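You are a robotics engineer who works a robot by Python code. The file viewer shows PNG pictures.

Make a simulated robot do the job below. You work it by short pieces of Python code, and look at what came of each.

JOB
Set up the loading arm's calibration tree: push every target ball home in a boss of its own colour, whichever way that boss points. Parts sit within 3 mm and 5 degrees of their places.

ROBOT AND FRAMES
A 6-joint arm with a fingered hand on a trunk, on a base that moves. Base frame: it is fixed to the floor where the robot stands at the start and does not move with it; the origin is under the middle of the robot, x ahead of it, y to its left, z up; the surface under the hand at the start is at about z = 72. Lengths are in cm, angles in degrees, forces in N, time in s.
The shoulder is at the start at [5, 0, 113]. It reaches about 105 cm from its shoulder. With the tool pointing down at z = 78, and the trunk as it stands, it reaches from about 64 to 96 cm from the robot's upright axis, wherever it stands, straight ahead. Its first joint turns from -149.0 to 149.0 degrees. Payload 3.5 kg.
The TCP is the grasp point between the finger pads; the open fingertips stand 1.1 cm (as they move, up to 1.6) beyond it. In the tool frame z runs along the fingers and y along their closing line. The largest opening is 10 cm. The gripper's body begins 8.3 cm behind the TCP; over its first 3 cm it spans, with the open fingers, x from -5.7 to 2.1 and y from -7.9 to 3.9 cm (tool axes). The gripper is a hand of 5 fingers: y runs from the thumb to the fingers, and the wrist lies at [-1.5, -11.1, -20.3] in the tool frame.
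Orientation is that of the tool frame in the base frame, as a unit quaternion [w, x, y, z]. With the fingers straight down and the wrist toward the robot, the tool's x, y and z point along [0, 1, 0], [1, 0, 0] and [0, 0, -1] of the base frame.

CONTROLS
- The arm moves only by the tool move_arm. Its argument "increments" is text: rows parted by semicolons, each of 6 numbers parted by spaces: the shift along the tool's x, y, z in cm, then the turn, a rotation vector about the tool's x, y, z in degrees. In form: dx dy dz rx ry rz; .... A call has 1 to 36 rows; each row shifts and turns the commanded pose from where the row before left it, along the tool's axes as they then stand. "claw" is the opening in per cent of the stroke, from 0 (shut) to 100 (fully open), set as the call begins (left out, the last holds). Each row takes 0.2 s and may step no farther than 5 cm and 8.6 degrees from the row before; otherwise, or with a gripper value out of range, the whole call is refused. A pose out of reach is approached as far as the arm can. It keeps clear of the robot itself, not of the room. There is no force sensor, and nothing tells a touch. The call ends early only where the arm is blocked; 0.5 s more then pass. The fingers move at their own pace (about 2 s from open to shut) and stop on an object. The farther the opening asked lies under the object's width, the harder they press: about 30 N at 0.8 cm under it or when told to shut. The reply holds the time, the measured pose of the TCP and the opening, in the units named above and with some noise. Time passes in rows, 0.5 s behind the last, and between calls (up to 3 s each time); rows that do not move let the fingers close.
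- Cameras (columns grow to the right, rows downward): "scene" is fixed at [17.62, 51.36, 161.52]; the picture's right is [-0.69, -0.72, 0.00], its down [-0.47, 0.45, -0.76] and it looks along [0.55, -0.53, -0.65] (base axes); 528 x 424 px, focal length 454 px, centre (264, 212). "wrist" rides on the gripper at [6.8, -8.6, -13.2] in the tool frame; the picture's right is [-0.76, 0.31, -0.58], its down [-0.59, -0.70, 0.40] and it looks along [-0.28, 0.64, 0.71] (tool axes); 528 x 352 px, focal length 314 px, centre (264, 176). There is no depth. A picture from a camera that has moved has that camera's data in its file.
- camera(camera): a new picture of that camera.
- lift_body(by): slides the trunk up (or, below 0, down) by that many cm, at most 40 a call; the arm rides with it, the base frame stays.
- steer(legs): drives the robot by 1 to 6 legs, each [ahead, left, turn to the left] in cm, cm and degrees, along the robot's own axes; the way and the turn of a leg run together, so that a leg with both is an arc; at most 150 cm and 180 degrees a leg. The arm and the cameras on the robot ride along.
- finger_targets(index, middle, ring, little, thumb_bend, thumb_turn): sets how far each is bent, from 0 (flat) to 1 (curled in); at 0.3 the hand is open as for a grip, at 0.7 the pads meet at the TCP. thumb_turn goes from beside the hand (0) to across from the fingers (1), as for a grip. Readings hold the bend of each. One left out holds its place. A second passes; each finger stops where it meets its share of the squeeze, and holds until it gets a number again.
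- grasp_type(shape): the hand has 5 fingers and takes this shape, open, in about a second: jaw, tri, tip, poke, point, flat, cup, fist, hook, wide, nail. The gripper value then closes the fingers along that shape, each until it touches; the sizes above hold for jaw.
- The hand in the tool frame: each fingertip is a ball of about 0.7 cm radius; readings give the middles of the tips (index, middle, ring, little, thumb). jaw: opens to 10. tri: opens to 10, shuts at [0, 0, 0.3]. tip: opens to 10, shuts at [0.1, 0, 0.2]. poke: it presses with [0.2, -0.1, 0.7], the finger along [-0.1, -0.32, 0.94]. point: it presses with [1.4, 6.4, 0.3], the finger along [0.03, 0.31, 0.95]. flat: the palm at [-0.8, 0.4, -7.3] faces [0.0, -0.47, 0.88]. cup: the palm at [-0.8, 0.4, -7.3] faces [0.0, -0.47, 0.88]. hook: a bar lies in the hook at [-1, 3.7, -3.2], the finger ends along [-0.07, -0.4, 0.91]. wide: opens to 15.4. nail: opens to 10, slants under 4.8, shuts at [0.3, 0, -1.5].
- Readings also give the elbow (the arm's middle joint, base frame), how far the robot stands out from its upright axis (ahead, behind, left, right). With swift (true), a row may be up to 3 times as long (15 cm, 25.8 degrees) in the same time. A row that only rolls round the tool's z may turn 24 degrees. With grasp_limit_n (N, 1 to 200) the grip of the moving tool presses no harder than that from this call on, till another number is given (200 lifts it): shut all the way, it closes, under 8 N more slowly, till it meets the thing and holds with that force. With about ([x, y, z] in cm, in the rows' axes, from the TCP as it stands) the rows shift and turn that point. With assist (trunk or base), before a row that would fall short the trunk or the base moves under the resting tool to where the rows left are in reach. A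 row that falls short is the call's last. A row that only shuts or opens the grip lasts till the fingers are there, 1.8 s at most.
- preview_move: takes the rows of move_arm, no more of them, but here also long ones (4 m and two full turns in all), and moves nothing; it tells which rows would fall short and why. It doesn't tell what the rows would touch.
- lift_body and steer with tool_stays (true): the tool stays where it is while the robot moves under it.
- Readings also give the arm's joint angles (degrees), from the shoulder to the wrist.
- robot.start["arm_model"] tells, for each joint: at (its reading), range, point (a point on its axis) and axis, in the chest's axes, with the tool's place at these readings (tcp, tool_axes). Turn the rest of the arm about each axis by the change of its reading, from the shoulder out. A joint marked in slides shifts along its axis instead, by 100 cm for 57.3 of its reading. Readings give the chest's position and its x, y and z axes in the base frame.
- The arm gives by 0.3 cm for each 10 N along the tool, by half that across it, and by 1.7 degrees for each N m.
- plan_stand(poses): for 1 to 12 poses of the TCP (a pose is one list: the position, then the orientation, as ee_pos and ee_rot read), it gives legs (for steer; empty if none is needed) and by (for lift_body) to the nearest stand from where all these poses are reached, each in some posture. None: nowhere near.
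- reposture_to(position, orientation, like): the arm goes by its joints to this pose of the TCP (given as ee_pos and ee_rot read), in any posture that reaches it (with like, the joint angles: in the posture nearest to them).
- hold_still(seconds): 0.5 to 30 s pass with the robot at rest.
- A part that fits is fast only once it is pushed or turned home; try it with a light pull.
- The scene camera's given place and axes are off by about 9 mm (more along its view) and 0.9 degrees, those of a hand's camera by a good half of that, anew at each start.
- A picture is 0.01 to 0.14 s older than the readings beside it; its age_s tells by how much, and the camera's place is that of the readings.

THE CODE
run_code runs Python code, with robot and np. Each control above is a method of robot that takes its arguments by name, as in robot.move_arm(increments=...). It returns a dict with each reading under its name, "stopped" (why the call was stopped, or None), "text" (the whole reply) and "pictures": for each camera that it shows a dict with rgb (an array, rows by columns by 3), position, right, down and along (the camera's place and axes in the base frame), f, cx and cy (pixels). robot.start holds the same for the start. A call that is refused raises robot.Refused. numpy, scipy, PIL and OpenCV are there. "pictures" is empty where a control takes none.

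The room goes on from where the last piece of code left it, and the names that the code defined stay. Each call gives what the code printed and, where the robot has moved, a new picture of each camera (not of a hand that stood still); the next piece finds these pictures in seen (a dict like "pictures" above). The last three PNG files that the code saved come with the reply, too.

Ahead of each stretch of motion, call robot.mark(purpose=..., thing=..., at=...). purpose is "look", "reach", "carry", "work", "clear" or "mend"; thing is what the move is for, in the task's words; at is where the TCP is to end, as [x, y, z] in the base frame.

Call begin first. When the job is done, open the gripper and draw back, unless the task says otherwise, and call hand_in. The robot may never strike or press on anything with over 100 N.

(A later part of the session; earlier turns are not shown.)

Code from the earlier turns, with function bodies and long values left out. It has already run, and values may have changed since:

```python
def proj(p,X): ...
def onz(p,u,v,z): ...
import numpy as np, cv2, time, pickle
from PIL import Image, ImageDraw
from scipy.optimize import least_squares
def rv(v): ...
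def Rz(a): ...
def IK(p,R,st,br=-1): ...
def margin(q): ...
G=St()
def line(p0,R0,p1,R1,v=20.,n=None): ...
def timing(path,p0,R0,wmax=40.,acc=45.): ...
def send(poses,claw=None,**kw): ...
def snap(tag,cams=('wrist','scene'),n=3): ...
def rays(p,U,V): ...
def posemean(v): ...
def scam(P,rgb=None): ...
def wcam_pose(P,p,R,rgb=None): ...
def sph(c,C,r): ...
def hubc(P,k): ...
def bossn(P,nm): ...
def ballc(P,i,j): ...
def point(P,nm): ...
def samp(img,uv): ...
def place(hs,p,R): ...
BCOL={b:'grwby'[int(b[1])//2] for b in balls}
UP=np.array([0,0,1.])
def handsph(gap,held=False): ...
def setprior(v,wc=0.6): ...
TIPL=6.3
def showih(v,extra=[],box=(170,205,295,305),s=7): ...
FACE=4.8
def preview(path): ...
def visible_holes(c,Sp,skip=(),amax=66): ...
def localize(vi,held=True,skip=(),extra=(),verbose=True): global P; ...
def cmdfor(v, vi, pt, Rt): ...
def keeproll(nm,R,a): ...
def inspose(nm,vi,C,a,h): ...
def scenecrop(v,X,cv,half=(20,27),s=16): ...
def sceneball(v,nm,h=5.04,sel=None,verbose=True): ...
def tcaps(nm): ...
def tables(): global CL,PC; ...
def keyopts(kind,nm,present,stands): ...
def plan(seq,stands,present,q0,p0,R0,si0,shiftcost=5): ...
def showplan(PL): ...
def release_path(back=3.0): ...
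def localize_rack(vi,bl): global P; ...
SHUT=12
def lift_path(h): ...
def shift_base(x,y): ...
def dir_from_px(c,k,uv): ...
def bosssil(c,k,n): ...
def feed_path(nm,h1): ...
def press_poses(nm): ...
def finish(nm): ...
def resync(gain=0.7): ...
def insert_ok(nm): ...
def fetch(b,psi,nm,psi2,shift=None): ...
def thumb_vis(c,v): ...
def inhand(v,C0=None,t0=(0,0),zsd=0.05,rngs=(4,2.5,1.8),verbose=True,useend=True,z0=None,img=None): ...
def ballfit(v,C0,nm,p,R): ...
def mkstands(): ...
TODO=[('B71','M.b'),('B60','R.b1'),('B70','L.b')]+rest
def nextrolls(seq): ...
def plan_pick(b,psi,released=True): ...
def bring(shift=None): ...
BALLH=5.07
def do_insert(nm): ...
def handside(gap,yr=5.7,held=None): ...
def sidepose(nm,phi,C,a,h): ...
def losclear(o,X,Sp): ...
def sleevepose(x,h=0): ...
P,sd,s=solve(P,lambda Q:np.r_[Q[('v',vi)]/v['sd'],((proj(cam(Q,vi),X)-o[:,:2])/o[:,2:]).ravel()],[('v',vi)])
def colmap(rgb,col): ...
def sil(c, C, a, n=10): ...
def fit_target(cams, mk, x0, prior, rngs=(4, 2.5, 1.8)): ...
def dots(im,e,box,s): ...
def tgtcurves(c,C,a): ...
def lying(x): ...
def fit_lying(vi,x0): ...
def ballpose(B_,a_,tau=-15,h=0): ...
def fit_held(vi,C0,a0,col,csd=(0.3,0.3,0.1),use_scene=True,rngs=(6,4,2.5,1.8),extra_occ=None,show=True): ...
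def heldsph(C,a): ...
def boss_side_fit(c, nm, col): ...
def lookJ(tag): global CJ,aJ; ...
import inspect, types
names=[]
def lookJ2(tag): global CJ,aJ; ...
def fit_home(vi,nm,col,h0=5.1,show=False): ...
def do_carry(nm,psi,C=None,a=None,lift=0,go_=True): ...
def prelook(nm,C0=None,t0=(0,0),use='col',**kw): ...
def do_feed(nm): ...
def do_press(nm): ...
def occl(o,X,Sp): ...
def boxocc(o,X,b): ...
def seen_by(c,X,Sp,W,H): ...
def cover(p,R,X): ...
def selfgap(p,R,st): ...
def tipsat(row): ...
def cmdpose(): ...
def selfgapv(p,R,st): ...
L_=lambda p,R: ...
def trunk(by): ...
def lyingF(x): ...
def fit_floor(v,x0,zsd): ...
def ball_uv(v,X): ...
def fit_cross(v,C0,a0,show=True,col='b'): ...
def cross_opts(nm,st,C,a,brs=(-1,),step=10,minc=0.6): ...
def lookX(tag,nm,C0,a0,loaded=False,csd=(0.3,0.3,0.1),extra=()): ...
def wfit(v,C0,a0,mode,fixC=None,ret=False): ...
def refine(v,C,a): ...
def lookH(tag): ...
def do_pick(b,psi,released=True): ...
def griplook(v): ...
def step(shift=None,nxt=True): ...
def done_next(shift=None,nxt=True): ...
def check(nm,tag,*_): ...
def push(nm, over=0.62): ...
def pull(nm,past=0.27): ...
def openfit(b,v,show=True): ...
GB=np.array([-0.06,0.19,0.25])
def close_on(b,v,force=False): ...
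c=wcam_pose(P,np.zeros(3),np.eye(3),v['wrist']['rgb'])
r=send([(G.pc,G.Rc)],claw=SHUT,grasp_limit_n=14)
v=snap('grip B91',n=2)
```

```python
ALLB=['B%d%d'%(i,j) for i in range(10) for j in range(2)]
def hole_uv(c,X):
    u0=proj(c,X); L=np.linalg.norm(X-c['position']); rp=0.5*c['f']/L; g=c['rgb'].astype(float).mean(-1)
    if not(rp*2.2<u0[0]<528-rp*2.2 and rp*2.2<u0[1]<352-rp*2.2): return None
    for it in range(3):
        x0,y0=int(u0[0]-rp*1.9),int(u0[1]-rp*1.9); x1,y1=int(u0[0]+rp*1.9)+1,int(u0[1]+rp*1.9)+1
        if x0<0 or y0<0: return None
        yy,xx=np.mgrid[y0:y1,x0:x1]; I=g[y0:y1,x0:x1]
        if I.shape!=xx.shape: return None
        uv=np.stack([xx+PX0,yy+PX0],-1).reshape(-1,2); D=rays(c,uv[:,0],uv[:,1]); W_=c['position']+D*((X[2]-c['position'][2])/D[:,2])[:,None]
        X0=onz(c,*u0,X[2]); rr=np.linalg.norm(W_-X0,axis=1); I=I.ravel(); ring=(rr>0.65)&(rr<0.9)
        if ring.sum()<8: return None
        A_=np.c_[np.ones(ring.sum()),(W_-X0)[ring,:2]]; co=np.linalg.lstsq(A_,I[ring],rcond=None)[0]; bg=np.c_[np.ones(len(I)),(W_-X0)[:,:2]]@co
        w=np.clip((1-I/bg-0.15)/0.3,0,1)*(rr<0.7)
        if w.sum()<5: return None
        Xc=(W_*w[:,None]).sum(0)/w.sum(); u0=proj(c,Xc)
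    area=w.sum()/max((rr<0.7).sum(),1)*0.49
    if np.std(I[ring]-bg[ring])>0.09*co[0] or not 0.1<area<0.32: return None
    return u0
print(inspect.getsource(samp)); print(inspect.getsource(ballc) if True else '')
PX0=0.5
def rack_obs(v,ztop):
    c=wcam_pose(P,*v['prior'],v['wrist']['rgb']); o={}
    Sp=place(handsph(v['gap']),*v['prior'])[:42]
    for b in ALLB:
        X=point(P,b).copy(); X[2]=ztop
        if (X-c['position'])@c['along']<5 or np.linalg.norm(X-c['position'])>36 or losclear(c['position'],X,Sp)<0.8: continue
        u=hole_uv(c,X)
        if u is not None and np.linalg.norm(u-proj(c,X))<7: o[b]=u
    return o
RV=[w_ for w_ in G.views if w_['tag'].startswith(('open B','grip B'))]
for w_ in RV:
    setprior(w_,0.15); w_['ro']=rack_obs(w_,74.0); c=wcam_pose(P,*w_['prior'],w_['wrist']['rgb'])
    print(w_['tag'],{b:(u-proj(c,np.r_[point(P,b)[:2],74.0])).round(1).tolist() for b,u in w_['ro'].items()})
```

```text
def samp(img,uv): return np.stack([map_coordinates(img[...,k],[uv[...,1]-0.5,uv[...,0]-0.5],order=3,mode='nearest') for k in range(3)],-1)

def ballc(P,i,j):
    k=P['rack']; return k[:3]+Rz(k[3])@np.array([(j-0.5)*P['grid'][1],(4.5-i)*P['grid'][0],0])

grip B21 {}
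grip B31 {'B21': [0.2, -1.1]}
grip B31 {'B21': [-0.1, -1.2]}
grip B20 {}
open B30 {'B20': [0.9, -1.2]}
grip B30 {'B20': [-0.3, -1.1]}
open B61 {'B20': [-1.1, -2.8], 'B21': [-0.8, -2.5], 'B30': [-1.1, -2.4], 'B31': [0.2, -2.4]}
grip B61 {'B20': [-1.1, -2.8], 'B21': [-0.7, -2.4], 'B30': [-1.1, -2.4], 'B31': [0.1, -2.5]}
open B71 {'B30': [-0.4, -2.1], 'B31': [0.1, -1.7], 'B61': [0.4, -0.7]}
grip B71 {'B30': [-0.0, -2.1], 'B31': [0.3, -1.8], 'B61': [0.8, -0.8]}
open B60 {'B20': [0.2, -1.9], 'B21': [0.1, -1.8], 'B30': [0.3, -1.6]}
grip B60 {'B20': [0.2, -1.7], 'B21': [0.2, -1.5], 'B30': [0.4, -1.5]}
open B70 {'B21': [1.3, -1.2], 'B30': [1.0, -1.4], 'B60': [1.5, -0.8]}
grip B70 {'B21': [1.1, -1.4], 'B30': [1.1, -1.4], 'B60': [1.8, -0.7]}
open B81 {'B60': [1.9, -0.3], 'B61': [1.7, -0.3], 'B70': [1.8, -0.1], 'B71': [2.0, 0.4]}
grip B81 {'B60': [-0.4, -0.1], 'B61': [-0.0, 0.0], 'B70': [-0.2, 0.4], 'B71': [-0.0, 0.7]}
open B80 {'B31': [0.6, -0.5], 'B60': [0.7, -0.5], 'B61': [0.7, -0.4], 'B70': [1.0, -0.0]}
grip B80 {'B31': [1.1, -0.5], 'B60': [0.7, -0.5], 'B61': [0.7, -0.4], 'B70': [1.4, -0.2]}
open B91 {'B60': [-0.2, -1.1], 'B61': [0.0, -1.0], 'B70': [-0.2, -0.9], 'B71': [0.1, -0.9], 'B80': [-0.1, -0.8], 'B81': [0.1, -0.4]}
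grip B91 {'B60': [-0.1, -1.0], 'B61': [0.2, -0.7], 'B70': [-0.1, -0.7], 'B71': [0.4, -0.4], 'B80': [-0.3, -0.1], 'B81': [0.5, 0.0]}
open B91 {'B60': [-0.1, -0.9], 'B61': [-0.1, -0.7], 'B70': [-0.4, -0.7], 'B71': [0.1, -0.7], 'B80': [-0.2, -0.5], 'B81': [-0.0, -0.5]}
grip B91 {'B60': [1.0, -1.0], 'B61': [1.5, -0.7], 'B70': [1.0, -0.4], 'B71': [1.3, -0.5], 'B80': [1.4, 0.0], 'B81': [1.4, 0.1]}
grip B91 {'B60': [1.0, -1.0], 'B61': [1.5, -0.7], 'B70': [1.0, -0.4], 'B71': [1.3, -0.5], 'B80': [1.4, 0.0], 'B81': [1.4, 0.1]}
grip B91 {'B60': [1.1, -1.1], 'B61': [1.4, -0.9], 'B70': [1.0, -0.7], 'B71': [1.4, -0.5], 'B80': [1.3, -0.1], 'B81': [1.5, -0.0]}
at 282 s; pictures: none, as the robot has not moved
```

```python
RVs=[w_ for w_ in RV if len(w_['ro'])>=3]
def rack_solve(views,sh0=None):
    n_=len(views)
    def res(x):
        sh=x[-4:] if sh0 is None else sh0; r=[]
        for i,w_ in enumerate(views):
            d=x[6*i:6*i+6]; p=w_['prior'][0]+d[:3]; R=rv(np.radians(d[3:]))@w_['prior'][1]; c=wcam_pose(P,p,R,None)
            X=np.array([np.r_[point(P,b)[:2],74.0] for b in w_['ro']]); X=(X-P['rack'][:3])@Rz(sh[3]).T+P['rack'][:3]+sh[:3]
            r+=[((proj(c,X)-np.array(list(w_['ro'].values())))/0.2).ravel(),d/np.array([.09,.09,.09,.13,.13,.13])]
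        return np.concatenate(r)
    s=least_squares(res,np.zeros(6*n_+(4 if sh0 is None else 0)),loss='soft_l1'); cov=np.linalg.pinv(s.jac.T@s.jac)
    return s.x,np.sqrt(np.diag(cov)),np.sqrt(np.mean(s.fun**2))
x,sd,rms=rack_solve(RVs); RSH=x[-4:]; print('rack shift',RSH,sd[-4:],rms)
for i,w_ in enumerate(RVs):
    d=x[6*i:6*i+6]; p=w_['prior'][0]+d[:3]; R=rv(np.radians(d[3:]))@w_['prior'][1]; b=w_['tag'].split()[1]
    print(w_['tag'],'ball',(R.T@(point(P,b)-p)).round(2),'sd z %.2f'%sd[6*i+2],'prior z %.2f'%(w_['prior'][1].T@(point(P,b)-w_['prior'][0]))[2],'cmd z %.2f'%(w_['Rc'].T@(point(P,b)-w_['pc']))[2])
```

```text
rack shift [-0.01 -0.03  0.17  0.01] [0.03 0.02 0.03 0.04] 0.5131611566453022
open B61 ball [-0.15  0.34  0.3 ] sd z 0.07 prior z 0.33 cmd z 0.25
grip B61 ball [-0.16  0.36  0.31] sd z 0.07 prior z 0.34 cmd z 0.25
open B71 ball [-0.1   0.35  0.26] sd z 0.05 prior z 0.29 cmd z 0.25
grip B71 ball [-0.09  0.35  0.26] sd z 0.05 prior z 0.28 cmd z 0.25
open B60 ball [-0.11  0.44  0.33] sd z 0.06 prior z 0.33 cmd z 0.25
grip B60 ball [-0.12  0.44  0.37] sd z 0.06 prior z 0.36 cmd z 0.25
open B70 ball [-0.14  0.35  0.43] sd z 0.05 prior z 0.45 cmd z 0.25
grip B70 ball [-0.19  0.35  0.42] sd z 0.06 prior z 0.46 cmd z 0.25
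open B81 ball [-0.18  0.09  0.19] sd z 0.05 prior z 0.18 cmd z 0.19
grip B81 ball [-0.07  0.32  0.26] sd z 0.05 prior z 0.20 cmd z 0.20
open B80 ball [-0.1   0.19  0.12] sd z 0.06 prior z 0.08 cmd z 0.19
grip B80 ball [-0.22  0.22  0.26] sd z 0.06 prior z 0.21 cmd z 0.25
open B91 ball [-0.11  0.18  0.14] sd z 0.05 prior z 0.09 cmd z 0.19
grip B91 ball [-0.17  0.12  0.12] sd z 0.05 prior z 0.12 cmd z 0.25
open B91 ball [-0.15  0.12  0.17] sd z 0.05 prior z 0.09 cmd z 0.25
grip B91 ball [-0.13  0.22  0.36] sd z 0.05 prior z 0.38 cmd z 0.38
grip B91 ball [-0.13  0.22  0.36] sd z 0.05 prior z 0.38 cmd z 0.38
grip B91 ball [-0.13  0.22  0.35] sd z 0.05 prior z 0.38 cmd z 0.38
at 282 s; pictures: none, as the robot has not moved
```

```python
p2=G.pc+G.Rc@np.array([-0.15,-0.12,0.15])
r=send([(G.pc,G.Rc),(p2,G.Rc)],claw=SHUT,grasp_limit_n=3); print(G.tips[[0,1,4]].tolist())
r=send([(p2,G.Rc)],claw=SHUT,grasp_limit_n=200); print(G.tips[[0,1,4]].tolist())
def rackpose(v,wc=0.5):
    setprior(v,wc); v['ro']=rack_obs(v,74.0+RSH[2])
    if len(v['ro'])<2: return v['prior']
    x,sd,rms=rack_solve([v],RSH); return v['prior'][0]+x[:3],rv(np.radians(x[3:6]))@v['prior'][1]
def griplook(v):
    p,R=rackpose(v); Xr=R.T@(point(P,G.held)-p); col=BCOL[G.held]
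    C,a=inhand(v,C0=GB,rngs=(5,3,1.5),z0=Xr[2],img=None if col=='w' else colmap(v['wrist']['rgb'],col)); showih(v,s=6).save('c.png'); print('ball by rack',Xr,'holes',len(v['ro']))
    t=v['tips']; ok=1.3<t[0][1]<2.1 and 1.3<t[1][1]<2.1 and -2.1<t[4][1]<-1.2 and 0.05<Xr[2]<0.37 and -0.36<C[0]<0.1; print('grip ok' if ok else 'GRIP BAD'); return ok
v=snap('grip B91',n=3); griplook(v)
```

```text
rows 2 t 283.0 pos [ 67.79 -17.77  79.61] err(tool) [ 0.21  0.1  -0.14] rot [0.25 0.06 0.26] gap 1.87 q [ 13.3  77.9   7.7  37.8 -73.6 -88.2]  
[[0.61, 1.41, 0.38], [-1.13, 1.62, 0.37], [0.05, -1.91, 0.28]]
rows 1 t 283.7 pos [ 67.79 -17.79  79.58] err(tool) [ 0.2   0.09 -0.11] rot [0.25 0.06 0.26] gap 1.21 q [ 13.3  77.9   7.7  37.8 -73.6 -88.2]  
[[0.87, 1.09, 0.27], [-1.03, 1.61, 0.34], [-0.01, -1.62, 0.17]]
in hand C [-0.41  0.17  0.27] tilt deg [3.66 1.09] tip [-0.01  0.29  6.55] bias 0.52 med 0.15 n 24/37
ball by rack [0.03 0.32 0.28] holes 6
GRIP BAD
at 284 s; pictures: scene, wrist, c.png
```

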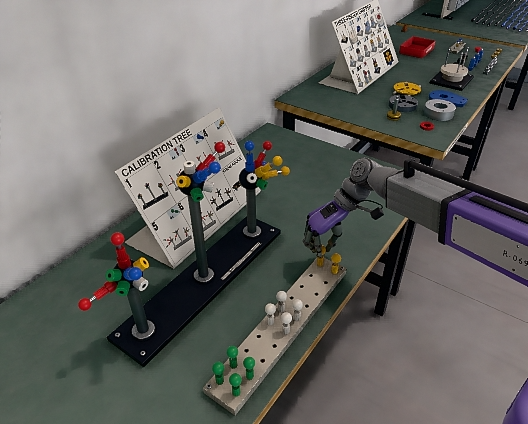

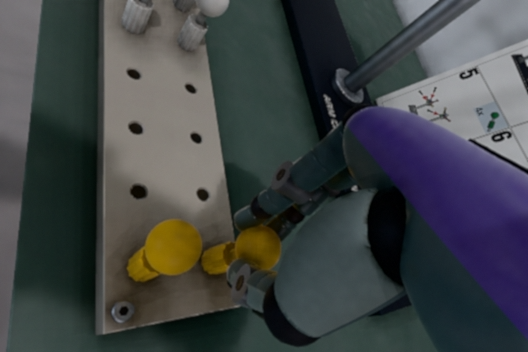

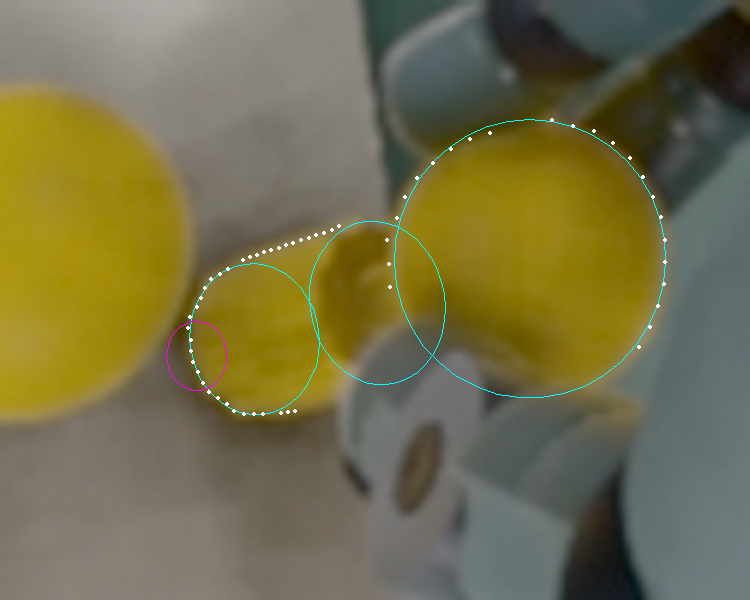

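```python
GB=np.array([-0.03,0.2,0.26]); NHOLD=14
p2=G.pc+G.Rc@np.array([0.0,0.1,0.0])
r=send([(G.pc,G.Rc)],claw=32); 
v=snap('open B91',n=3); p,R=rackpose(v); v['prior']=(p,R); X,Xr,m=openfit('B91',v,False)
p2=G.pc+G.Rc@(X-GB)
r=send([(p2,G.Rc),(p2,G.Rc)],claw=SHUT,grasp_limit_n=NHOLD); print(G.tips[[0,1,4]].tolist(),r['bend'])
v=snap('grip B91',n=3); griplook(v)
```

```text
rows 1 t 285.2 pos [ 67.84 -17.88  79.44] err(tool) [0.12 0.03 0.03] rot [0.25 0.06 0.26] gap 3.36 q [ 13.3  77.9   7.8  37.8 -73.6 -88.2]  
ball in open hand [-0.04  0.24  0.22] med 0.20 n 30 bias 0.31 by readings [0.04 0.31 0.22]
rows 2 t 286.6 pos [ 67.99 -17.79  79.53] err(tool) [ 0.03  0.13 -0.02] rot [0.25 0.06 0.26] gap 1.71 q [ 13.3  78.    7.8  37.7 -73.7 -88.1]  
[[0.68, 1.7, 0.41], [-1.1, 1.56, 0.41], [0.05, -1.63, 0.27]] [0.61, 0.63, 0.67, 0.67, 0.63, 1.0]
in hand C [-0.08  0.21  0.31] tilt deg [0.75 0.65] tip [-0.    0.28  6.61] bias 0.46 med 0.19 n 24/38
ball by rack [0.1  0.32 0.31] holes 6
grip ok
at 287 s; pictures: scene, wrist, c.png
```

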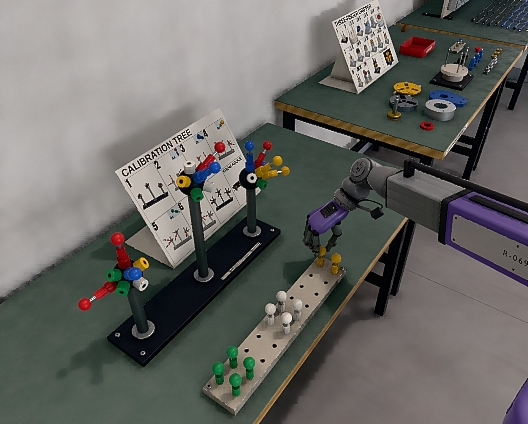

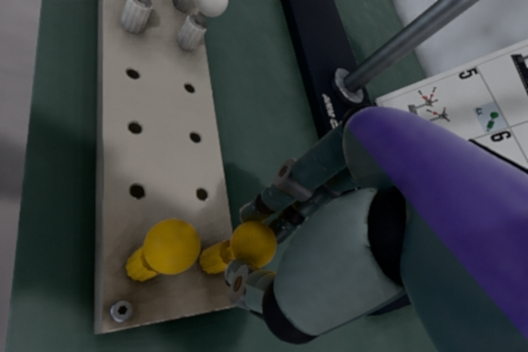

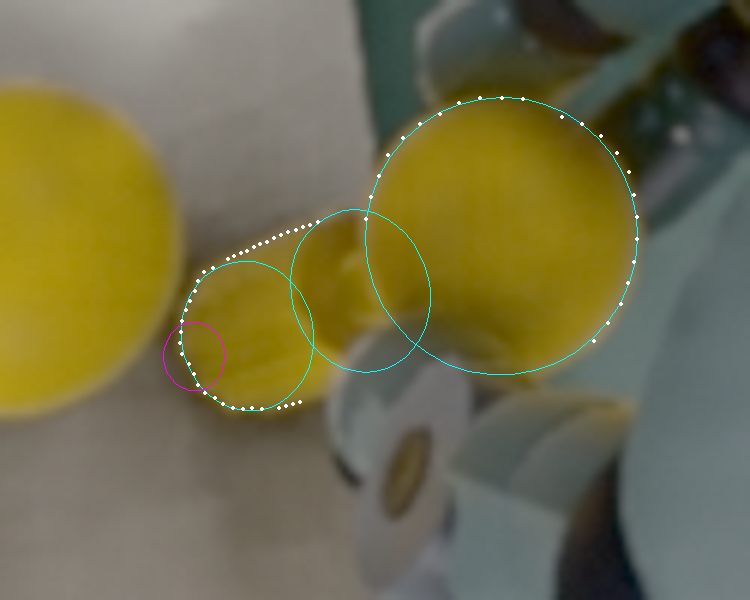

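```python
def close_on(b,v,force=False):
    v['prior']=rackpose(v); X,Xr,m=openfit(b,v,False); e=X-GB
    assert force or (m<0.35 and np.abs(e).max()<0.6 and np.linalg.norm(X-Xr)<0.3)
    p2=G.pc+G.Rc@e
    r=send([(p2,G.Rc),(p2,G.Rc)],claw=SHUT,grasp_limit_n=NHOLD); print('tips',G.tips[[0,1,4]].tolist())
    if G.tips[4][1]<-2.0 or G.tips[0][1]>2.1: r=send([(p2,G.Rc)]); print('tips',G.tips[[0,1,4]].tolist())
    G.held=b; G.present.discard(b)
    return snap('grip '+b,n=2)
GB=np.array([-0.04,0.2,0.24])
GH=np.array([-0.14,0.18,0.23])
v=do_carry('L.y',-50,lift=3); prelook('L.y',z0=0.26)
```

```text
transit len 41 (direct 41) rot 56 (direct 56) clear [1.8 2.9 4.6 6.4 8.6 8.5 9.3 8.1 6.4 5.5 3.8 3.  3.2 3.3] min 1.8 margin [133.5  42.4  10.   69.2  39.   57. ] bend max -58
q at standoff [ -10.2   82.2    8.8   95.3  -57.5 -115.7] home [ -12.6   80.3   10.6   97.1  -55.3 -118.3]
rows 16 t 290.9 pos [ 76.23  17.94 100.95] err(tool) [0.04 0.03 0.01] rot [ 0.11  0.06 -0.03] gap 1.62 q [ -10.4   82.5    8.7   95.2  -57.2 -115.5]  
   L.w res [-0.08 -0.08] rms 4.3 con 281 ang 50 
   L.y res [0.11 0.07] rms 6.9 con 100 ang 24 
   true-cmd (tool) [ 0.07 -0.02  0.04] [0.05 0.03 0.  ] holes 2
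in hand C [-0.08  0.13  0.25] tilt deg [-0.03  1.4 ] tip [-0.08  0.29  6.55] bias 0.66 med 0.15 n 24/30
in hand C [-0.07  0.14  0.26] tilt deg [-0.1   1.64] tip [-0.08  0.32  6.55] bias 0.11 med 0.28 n 28/37
   tips [[0.66, 1.54, 0.38], [-1.07, 1.6, 0.27], [-0.06, -1.65, 0.17]] tip-hole (tool) [ 0.14  0.11 -2.73] axis off 1.6
at 291 s; pictures: scene, wrist, a.png
```

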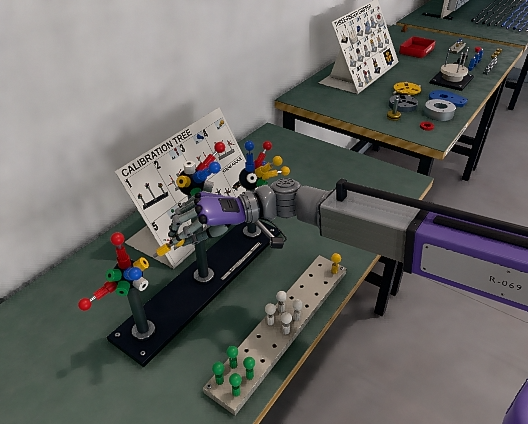

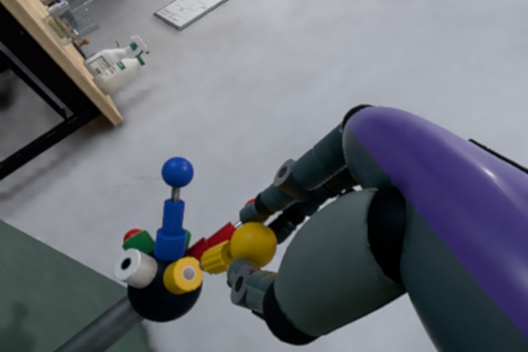

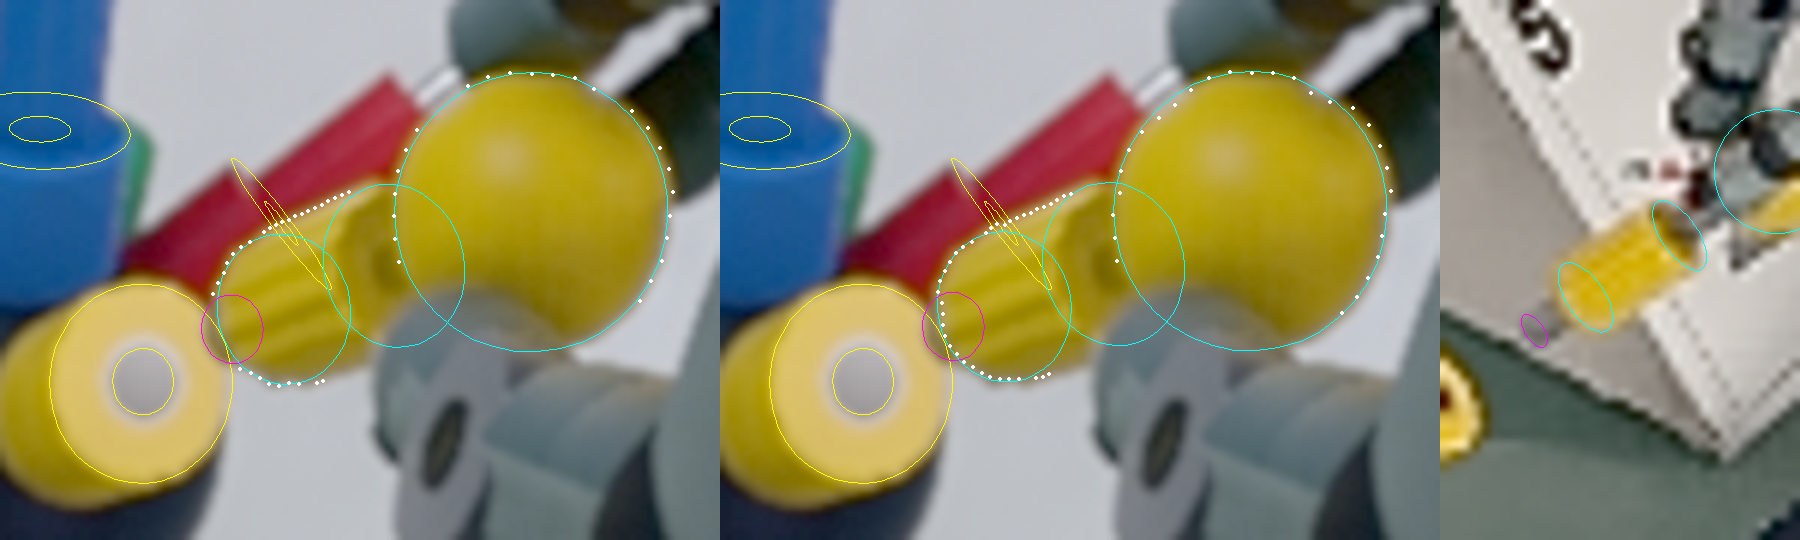

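```python
def push(nm,over=0.6):
    n=bossn(P,nm); L=G.last; d=L['h']+L['give'][2]-BALLH+over; pb=G.pc-n*d
    poses=timing(line(G.pc,G.Rc,pb,G.Rc,v=3),G.pc,G.Rc)+[(pb,G.Rc)]
    assert min(margin(IK(p,R,G.stand)).min() for p,R in poses)>0.2
    r=send(poses,grasp_limit_n=200); assert not r['stopped']; return check(nm,'push')[1]
def seat(nm):
    h=push(nm)
    if not 4.85<h<5.16 or G.last['give'][2]>-0.15: print('PUSH DOUBT'); return False
    return pull(nm,0.27)
def step(shift=None,nxt=True):
    nm=TODO[0][1]; assert nm==G.nm
    if do_feed(nm) and seat(nm): done_next(shift,nxt)
def fetch(b,psi,nm,psi2,shift=None):
    v=do_pick(b,psi)
    if not griplook(v): return False
    z0=0.5*(0.22+v['ih'][0][2]); v=do_carry(nm,psi2,lift=3); prelook(nm,z0=z0); return True
step()
```

```text
rows 6 t 292.5 pos [77.86 20.09 99.17] err(tool) [ 0.05  0.   -0.04] rot [-0.03  0.04  0.03] gap 1.58 q [ -12.2   81.7    9.9   94.5  -54.9 -115.6]  
   feed give(tool) [-0.11  0.07 -0.06] holes 1 | ball over face 5.93 side -0.02 (med 0.19 n 27) in hand [0.03 0.05 0.13] tips [[0.66, 1.54, 0.38], [-1.1, 1.59, 0.34], [-0.02, -1.63, 0.27]]
ENTERED 5.93
rows 5 t 294.0 pos [78.22 20.66 98.75] err(tool) [ 0.07  0.04 -0.65] rot [-0.21 -0.17 -0.03] gap 1.59 q [ -12.6   81.2   10.3   95.1  -54.6 -116.4]  
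   push give(tool) [-0.04  0.04 -0.45] holes 1 | ball over face 5.08 side 0.05 (med 0.26 n 26) in hand [ 0.02  0.11 -0.02] tips [[0.62, 1.74, 0.38], [-1.06, 1.62, 0.37], [0.01, -1.45, 0.15]]
rows 2 t 295.0 pos [78.09 20.64 98.71] err(tool) [0.18 0.01 0.02] rot [-0.05 -0.06 -0.02] gap 1.69 q [ -12.5   81.3   10.1   94.9  -54.7 -116.2]  
   pull give(tool) [ 0.03 -0.03 -0.01] holes 1 | ball over face 5.10 side 0.03 (med 0.22 n 27) in hand [-0.07  0.19  0.23] tips [[0.62, 1.74, 0.38], [-1.06, 1.59, 0.35], [-0.06, -1.57, 0.25]]
HOME L.y height 5.10 (pushed 5.08) drew back 0.72
cmd drift [-0.    0.01  0.01] 0.05
B90 M.y [-50, -80, -45, -80, -35, -100, -55, -100]
transit len 44 (direct 44) rot 55 (direct 55) clear [ 1.8  2.8  3.2  3.5  4.6  6.3  8.  10.4 11.1  9.9  6.6  4.1  2.8  2.1] min 1.7 margin [131.9  41.3   7.2  70.4  41.7  57.4] bend max -56
pick B90 q [ 15.1  76.6   5.   38.1 -70.6 -86.7] clear at rack 4.30
rows 1 t 296.5 pos [78.19 20.57 98.58] err(tool) [ 0.11 -0.14  0.1 ] rot [-0.05 -0.06 -0.02] gap 3.67 q [ -12.5   81.3   10.2   94.9  -54.7 -116.2]  
rows 16 t 300.7 pos [ 63.44 -18.42  79.43] err(tool) [0.11 0.04 0.05] rot [-0.06 -0.22 -0.15] gap 3.73 q [ 14.9  76.8   4.9  38.1 -70.7 -86.8]  
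ball in open hand [-0.06  0.11  0.24] med 0.13 n 30 bias -0.23 by readings [-0.07  0.14  0.22]
rows 2 t 302.2 pos [ 63.55 -18.46  79.54] err(tool) [ 0.02  0.15 -0.05] rot [-0.06 -0.22 -0.15] gap 1.73 q [ 15.   76.8   4.9  38.2 -70.8 -86.8]  
tips [[0.71, 1.54, 0.35], [-1.24, 1.48, 0.28], [-0.05, -1.74, 0.19]]
in hand C [-0.12  0.13  0.25] tilt deg [ 0.44 -0.1 ] tip [-0.08  0.12  6.55] bias 0.39 med 0.12 n 27/36
ball by rack [-0.06  0.2   0.25] holes 5
grip ok
transit len 52 (direct 51) rot 58 (direct 55) clear [1.7 3.5 5.4 7.4 9.5 8.8 6.9 3.9 3.2 3.7 4.  3.1 3.2 3.4] min 1.7 margin [113.9  34.3   4.9 126.5  38.4  87.1] bend max -73
q at standoff [-32.1 102.9  16.  -31.9 -74.9 -42.5] home [-29.1 101.   15.5 -30.9 -71.8 -44. ]
rows 18 t 306.8 pos [ 81.63  17.31 112.15] err(tool) [-0.05  0.08 -0.09] rot [ 0.01  0.06 -0.36] gap 1.7 q [-32.2 103.2  16.1 -31.6 -75.3 -42.8]  
   M.g res [-0.06 -0.02] rms 2.9 con 81 ang 58 
   M.y res [-0.02  0.03] rms 5.2 con 178 ang 24 
   true-cmd (tool) [-0.05  0.13 -0.05] [ 0.    0.05 -0.15] holes 2
in hand C [-0.14  0.07  0.23] tilt deg [0.69 0.64] tip [-0.07  0.14  6.53] bias 0.20 med 0.23 n 26/35
in hand C [-0.17  0.07  0.23] tilt deg [0.81 0.37] tip [-0.08  0.11  6.53] bias -0.06 med 0.20 n 28/37
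   tips [[0.71, 1.54, 0.35], [-1.24, 1.48, 0.28], [-0.05, -1.74, 0.19]] tip-hole (tool) [ 0.02  0.06 -2.85] axis off 0.9
at 307 s; pictures: scene, wrist, b.png, c.png, a.png
```

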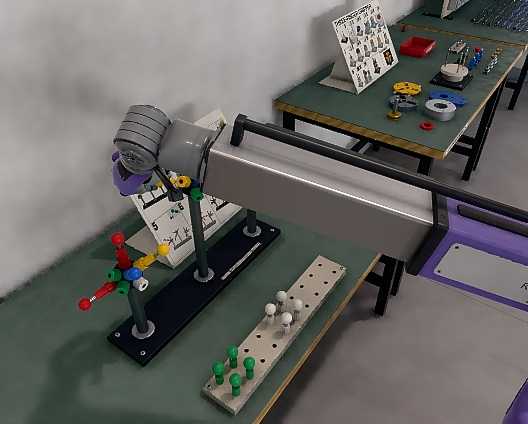

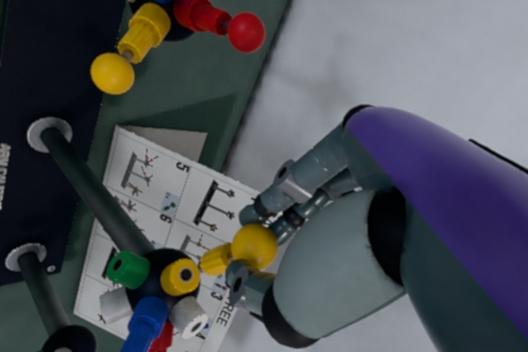

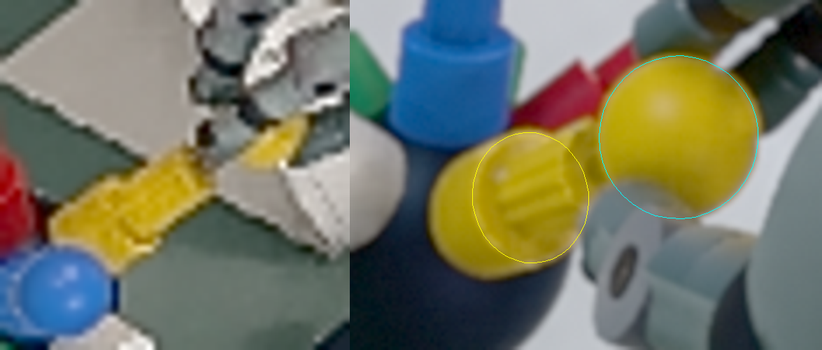

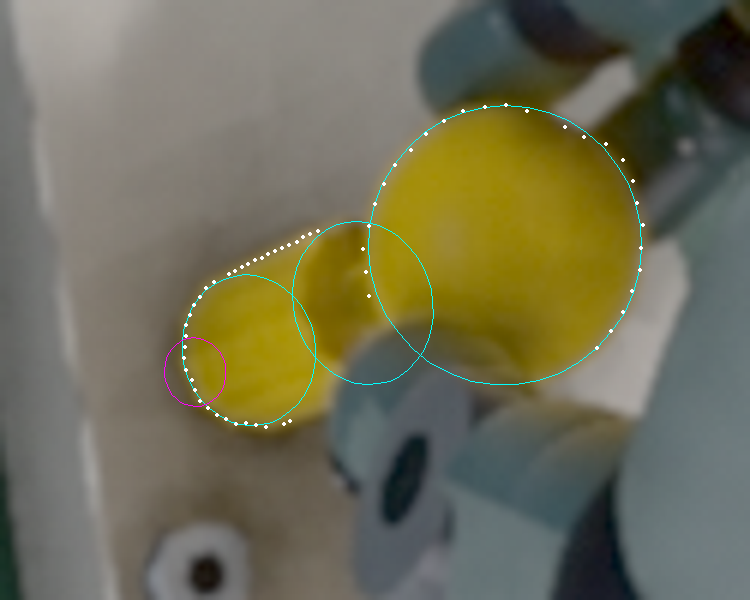

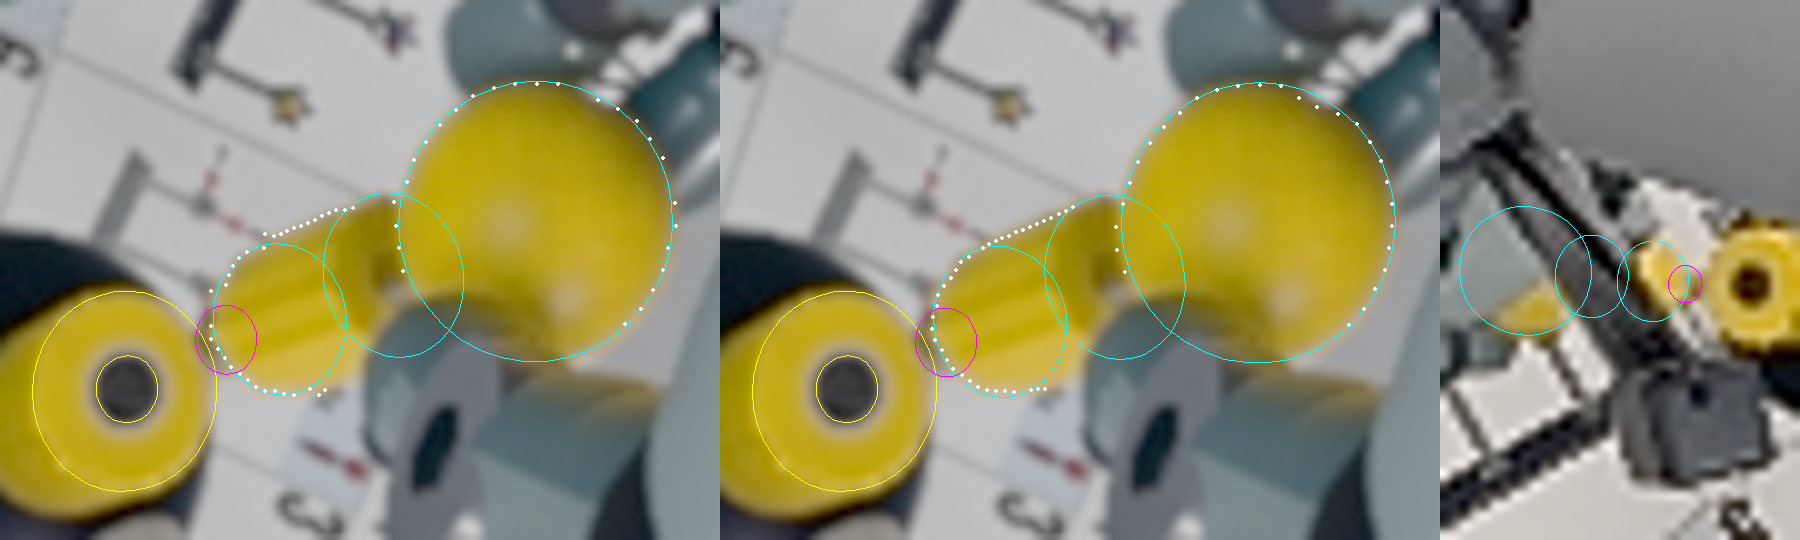

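```python
def pull(nm,past=0.26):
    n=bossn(P,nm); L=G.last; g=min(max(-L['give'][2],0.15),0.5); d=g*1.42+past; pb=G.pc+n*d; h0=L['h']
    r=send([((G.pc+pb)/2,G.Rc),(pb,G.Rc)]); h=check(nm,'pull')[1]
    Image.open('a.png').crop((500,0,1675,500)).resize((822,350),Image.LANCZOS).save('b.png')
    ok=4.9<h<5.2 and h-h0<0.15; print('HOME' if ok else 'NOT SURE',nm,'height %.2f (pushed %.2f) drew back %.2f'%(h,h0,d)); return ok
def seat(nm):
    h=push(nm)
    if not 4.85<h<5.16 or G.last['give'][2]>-0.15: print('PUSH DOUBT'); return False
    return pull(nm)
step()
```

```text
rows 6 t 308.4 pos [ 82.76  14.7  110.14] err(tool) [-0.06  0.03 -0.01] rot [ 0.04  0.31 -0.26] gap 1.7 q [-30.2 101.7  15.6 -31.6 -72.8 -43.8]  
   feed give(tool) [ 0.03 -0.08  0.06] holes 1 | ball over face 5.55 side -0.02 (med 0.34 n 27) in hand [-0.22  0.14  0.37] tips [[0.71, 1.54, 0.35], [-1.24, 1.48, 0.28], [-0.05, -1.74, 0.19]]
ENTERED 5.55
rows 4 t 309.7 pos [ 82.93  14.3  109.68] err(tool) [ 0.04  0.09 -0.52] rot [-0.25  0.26 -0.27] gap 1.58 q [-29.7 101.3  15.4 -31.4 -72.1 -44.1]  
   push give(tool) [ 0.08 -0.04 -0.26] holes 1 | ball over face 4.95 side 0.05 (med 0.22 n 25) in hand [-0.21  0.14  0.15] tips [[0.49, 1.65, 0.41], [-1.13, 1.6, 0.39], [0.01, -1.63, 0.21]]
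rows 2 t 310.7 pos [ 82.84  14.31 109.75] err(tool) [0.07 0.01 0.03] rot [-0.02  0.38 -0.13] gap 1.59 q [-29.9 101.5  15.5 -31.6 -72.5 -43.9]  
   pull give(tool) [ 0.05 -0.13  0.11] holes 1 | ball over face 5.04 side 0.01 (med 0.23 n 27) in hand [-0.21  0.21  0.32] tips [[0.58, 1.56, 0.4], [-1.13, 1.6, 0.39], [0.01, -1.63, 0.21]]
HOME M.y height 5.04 (pushed 4.95) drew back 0.63
cmd drift [ 0.03  0.   -0.03] 0.04
none L.g1
B11 R.g [-45, -80, -35, -90]
transit len 37 (direct 36) rot 56 (direct 56) clear [1.8 2.5 3.  3.8 4.2 3.4 3.  3.2 3.6 4.7 6.6 7.2 4.6 2.3] min 1.7 margin [114.6  35.5   5.6 131.4  40.6 129.2] bend max -49
pick B11 q [-24.7  76.5   4.9  25.1 -46.5 -43.4] clear at rack 0.72
rows 1 t 312.1 pos [ 82.89  14.54 109.88] err(tool) [-0.01  0.1  -0.22] rot [-0.02  0.38 -0.13] gap 3.64 q [-29.9 101.5  15.5 -31.6 -72.5 -43.9]  
rows 14 t 315.8 pos [61.15 18.46 79.66] err(tool) [ 0.11 -0.07 -0.18] rot [ 0.18  0.18 -0.15] gap 3.71 q [-24.7  76.9   4.9  25.2 -47.  -43.3]  
ball in open hand [-0.03  0.29  0.31] med 0.12 n 29 bias -0.15 by readings [-0.08  0.25  0.32]
rows 2 t 316.7 pos [61.21 18.46 79.51] err(tool) [ 0.05 -0.13 -0.1 ] rot [ 0.18  0.18 -0.11] gap 1.86 q [-24.7  76.8   4.9  25.2 -46.9 -43.2]  
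tips [[0.63, 1.92, 0.45], [-1.1, 1.74, 0.41], [-0.04, -1.78, 0.33]]
in hand C [-0.03  0.19  0.21] tilt deg [-0.6  -0.28] tip [-0.09  0.16  6.51] bias 0.21 med 0.19 n 28/25
ball by rack [-0.04  0.2   0.21] holes 1
grip ok
transit len 41 (direct 39) rot 268 (direct 100) clear [1.7 2.7 3.3 4.4 4.6 3.8 3.2 3.5 5.7 8.1 9.1 7.6 4.6 3.4] min 1.7 margin [122.3  27.6   8.   54.2  22.2  15.9] bend max -49
q at standoff [ 17.4  66.9   7.  110.  -71.5 156.4] home [ 15.3  68.7   9.1 110.4 -69.1 157.5]
rows 36 t 325.0 pos [ 74.18 -15.98  91.4 ] err(tool) [-0.02 -0.03 -0.16] rot [ 0.23  0.09 -0.11] gap 1.73 q [ 18.2  66.    6.2 108.3 -75.4 149.9]  
rows 4 t 326.1 pos [ 76.65 -16.46  91.68] err(tool) [-0.06  0.02  0.04] rot [ 0.04  0.02 -0.01] gap 1.73 q [ 17.2  67.1   6.8 110.  -71.3 156.6]  
   R.g res [0.03 0.02] rms 4.8 con 43 ang 24 
   true-cmd (tool) [0.06 0.02 0.02] [0.04 0.05 0.03] holes 1
in hand C [-0.06  0.19  0.21] tilt deg [-1.14 -0.01] tip [-0.18  0.19  6.51] bias 0.21 med 0.19 n 25/33
in hand C [-0.07  0.15  0.21] tilt deg [-0.72  0.26] tip [-0.15  0.18  6.51] bias -0.33 med 0.19 n 22/36
   tips [[0.58, 1.79, 0.33], [-1.15, 1.48, 0.43], [-0.01, -1.58, 0.29]] tip-hole (tool) [ 0.05  0.02 -2.79] axis off 0.7
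at 326 s; pictures: scene, wrist, b.png, c.png, a.png
```

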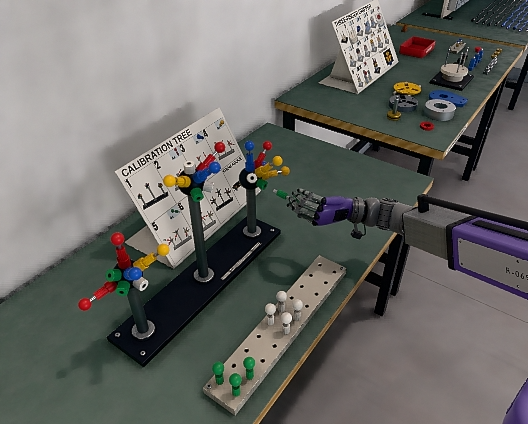

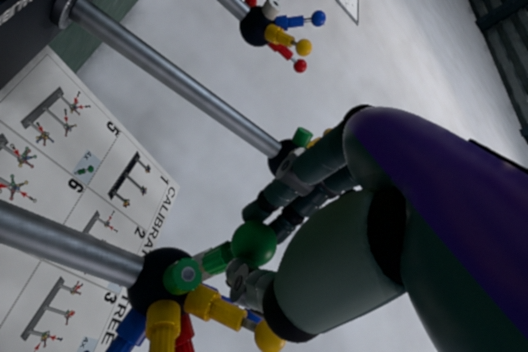

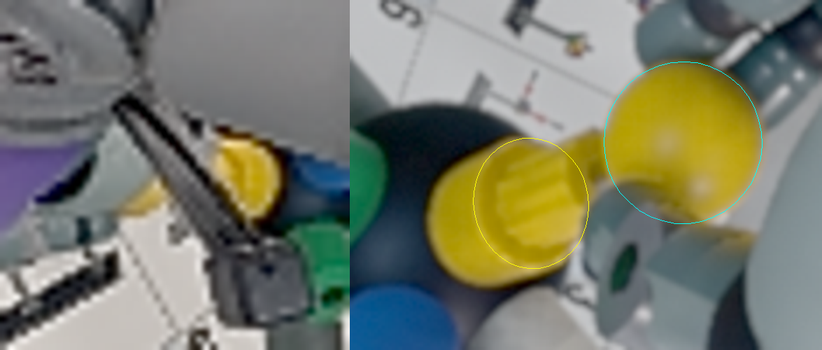

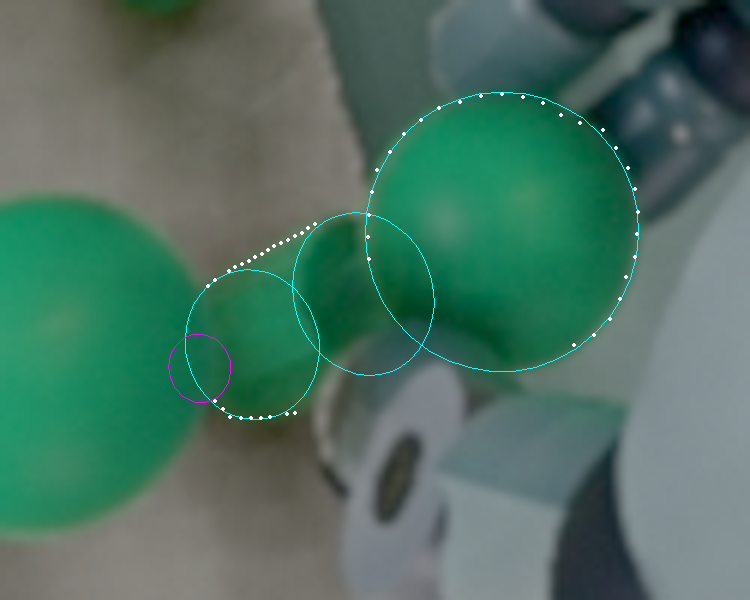

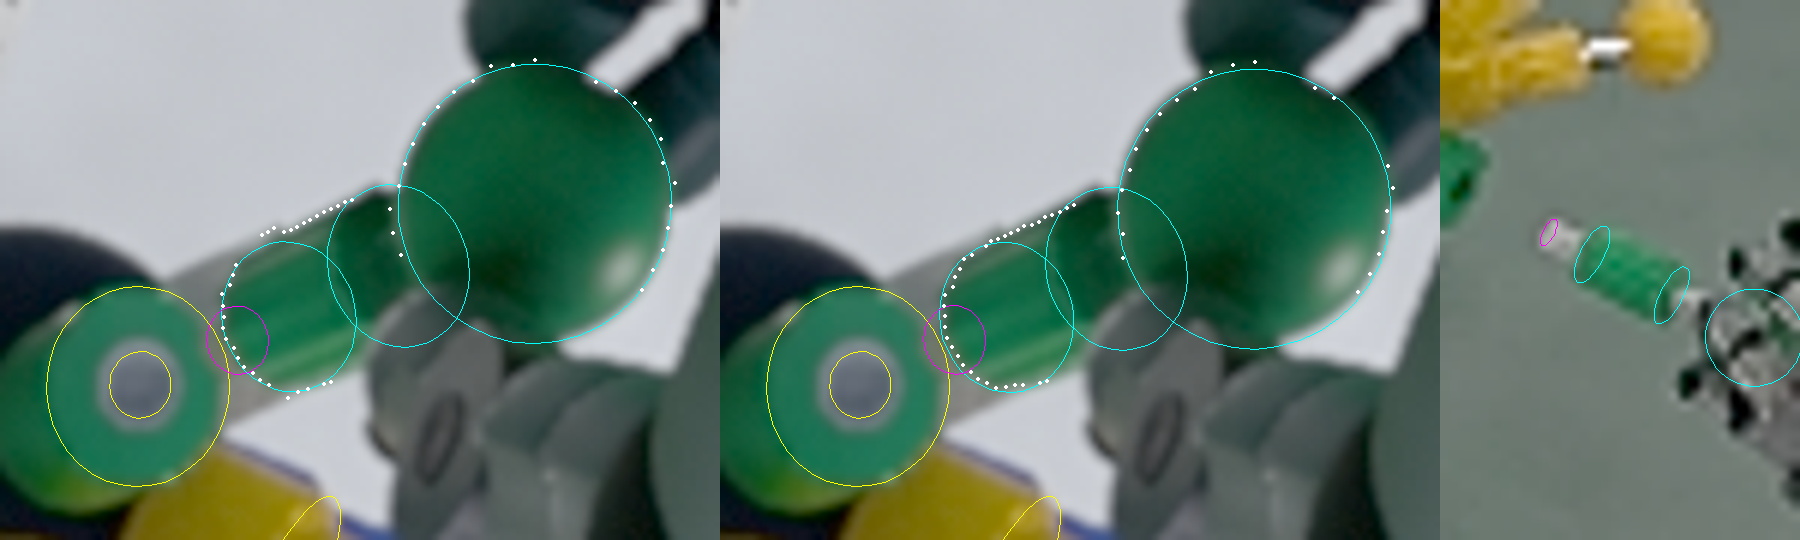

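```python
for i,w_ in enumerate(G.views):
    t=w_['tag'].split()
    if t[0] in('pull','push','push2','feed','pre') and len(t)>1 and t[1] in names and t[1] not in('R.b1','L.b'):
        nm_=t[1]; n_=bossn(P,nm_); p,R=posemean(w_)
        if t[0]=='pre':
            print(i,w_['tag'],'meas-cmd z %.2f'%(w_['Rc'].T@(p-w_['pc']))[2]); continue
        # ball in hand along the boss axis, by readings only, and the hand's commanded height
        x,C2,m,k=ballfit(w_,None,nm_,p,R); F_=hubc(P,nm_[0])+n_*FACE
        print('   ',i,w_['tag'],'h %.2f inhand z %.2f | meas-cmd z %.2f | cmd TCP over face %.2f'%(x[0],C2[2],(w_['Rc'].T@(p-w_['pc']))[2],(w_['pc']-F_)@n_))
```

```text
7 pre L.r1 meas-cmd z 0.09
    9 push L.r1 h 5.03 inhand z -0.09 | meas-cmd z -0.22 | cmd TCP over face 4.72
    10 push2 L.r1 h 4.96 inhand z -0.72 | meas-cmd z 0.03 | cmd TCP over face 4.27
    11 pull L.r1 h 4.87 inhand z -0.47 | meas-cmd z 0.47 | cmd TCP over face 4.87
17 pre L.r2 meas-cmd z 0.02
19 pre L.r2 meas-cmd z 0.02
    21 pull L.r2 h 5.10 inhand z 0.19 | meas-cmd z 0.06 | cmd TCP over face 5.35
    22 pull L.r2 h 5.08 inhand z 0.29 | meas-cmd z 0.26 | cmd TCP over face 5.62
25 pre R.r meas-cmd z 0.05
    26 pull R.r h 5.09 inhand z 0.32 | meas-cmd z 0.36 | cmd TCP over face 5.78
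29 pre M.r meas-cmd z -0.14
    30 pull M.r h 5.13 inhand z 0.24 | meas-cmd z 0.23 | cmd TCP over face 5.59
33 pre R.b2 meas-cmd z -0.11
    34 pull R.b2 h 5.11 inhand z 0.36 | meas-cmd z 0.23 | cmd TCP over face 5.69
38 pre M.b meas-cmd z 0.06
    39 pull M.b h 5.59 inhand z 0.16 | meas-cmd z 0.02 | cmd TCP over face 5.76
    40 push M.b h 5.06 inhand z -0.49 | meas-cmd z -0.11 | cmd TCP over face 4.45
    41 pull M.b h 5.11 inhand z -0.44 | meas-cmd z 0.35 | cmd TCP over face 5.00
88 pre R.y2 meas-cmd z 0.02
    89 feed R.y2 h 5.85 inhand z 0.24 | meas-cmd z -0.05 | cmd TCP over face 6.04
    90 pull R.y2 h 5.18 inhand z 0.11 | meas-cmd z 0.31 | cmd TCP over face 5.60
93 pre R.y1 meas-cmd z 0.07
    94 feed R.y1 h 5.92 inhand z 0.19 | meas-cmd z -0.01 | cmd TCP over face 6.09
    95 pull R.y1 h 5.54 inhand z -0.00 | meas-cmd z 0.12 | cmd TCP over face 5.65
    96 push R.y1 h 5.14 inhand z -0.26 | meas-cmd z -0.33 | cmd TCP over face 4.55
    97 pull R.y1 h 5.07 inhand z -0.11 | meas-cmd z 0.25 | cmd TCP over face 5.21
108 pre L.y meas-cmd z -0.00
    109 feed L.y h 5.84 inhand z 0.19 | meas-cmd z 0.02 | cmd TCP over face 6.05
    110 push L.y h 5.10 inhand z 0.08 | meas-cmd z -0.54 | cmd TCP over face 4.65
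    111 pull L.y h 5.03 inhand z 0.30 | meas-cmd z 0.04 | cmd TCP over face 5.37
114 pre M.y meas-cmd z -0.03
    115 feed M.y h 5.52 inhand z 0.39 | meas-cmd z 0.03 | cmd TCP over face 5.93
    116 push M.y h 5.02 inhand z 0.20 | meas-cmd z -0.42 | cmd TCP over face 4.80
    117 pull M.y h 5.00 inhand z 0.33 | meas-cmd z 0.10 | cmd TCP over face 5.43
120 pre R.g meas-cmd z 0.02
at 326 s; pictures: none, as the robot has not moved
```

```python
def seat(nm,over=0.6):
    n=bossn(P,nm); Lf=G.last; hf=0.5*(Lf['h']+Lf['give'][2])+0.5*(TIPL-0.55); zf=0.5*(Lf['C'][2]+G.ih[0][2]); pf_=G.pc.copy()
    pb=pf_-n*(hf-BALLH+over)
    poses=timing(line(G.pc,G.Rc,pb,G.Rc,v=3),G.pc,G.Rc)+[(pb,G.Rc)]
    assert min(margin(IK(p,R,G.stand)).min() for p,R in poses)>0.2
    r=send(poses,grasp_limit_n=200); assert not r['stopped']; h0=check(nm,'push')[1]; L=G.last
    if not 4.85<h0<5.18 or L['give'][2]>-0.15: print('PUSH DOUBT'); return False
    d=over+0.24-max(0,zf-L['C'][2]-0.17); pu=pb+n*d
    r=send([((pb+pu)/2,G.Rc),(pu,G.Rc)]); h=check(nm,'pull')[1]
    Image.open('a.png').crop((500,0,1675,500)).resize((822,350),Image.LANCZOS).save('b.png')
    ok=4.9<h<5.21 and h-h0<0.17; print('HOME' if ok else 'NOT SURE',nm,'height %.2f (pushed %.2f) drew back %.2f'%(h,h0,d)); return ok
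step()
```

```text
rows 6 t 327.6 pos [ 79.91 -15.87  91.97] err(tool) [0.07 0.02 0.03] rot [-0.03  0.14  0.14] gap 1.74 q [ 15.8  68.7   8.3 109.7 -69.2 158.4]  
   feed give(tool) [-0.03 -0.05  0.02] holes 0 | ball over face 5.72 side -0.01 (med 0.20 n 26) in hand [-0.06  0.19  0.22] tips [[0.58, 1.79, 0.33], [-1.15, 1.48, 0.43], [-0.01, -1.58, 0.29]]
ENTERED 5.72
rows 4 t 328.8 pos [ 80.75 -15.81  92.15] err(tool) [-0.05 -0.05 -0.4 ] rot [-0.03  0.14  0.14] gap 1.69 q [ 15.4  69.    8.7 109.7 -68.8 158.6]  
   push give(tool) [-0.07 -0.06 -0.31] holes 0 | ball over face 4.93 side -0.03 (med 0.23 n 24) in hand [-0.03  0.19  0.06] tips [[0.6, 1.64, 0.33], [-1.08, 1.52, 0.33], [-0.04, -1.46, 0.31]]
rows 2 t 329.8 pos [ 80.47 -15.75  92.05] err(tool) [0.04 0.04 0.17] rot [0.06 0.3  0.07] gap 1.6 q [ 15.5  69.    8.5 109.8 -68.7 158.5]  
   pull give(tool) [-0.01 -0.03  0.16] holes 0 | ball over face 5.13 side 0.01 (med 0.29 n 25) in hand [-0.06  0.19  0.25] tips [[0.52, 1.73, 0.39], [-0.94, 1.49, 0.46], [0.01, -1.57, 0.28]]
NOT SURE R.g height 5.13 (pushed 4.93) drew back 0.84
at 330 s; pictures: scene, wrist, a.png, b.png
```

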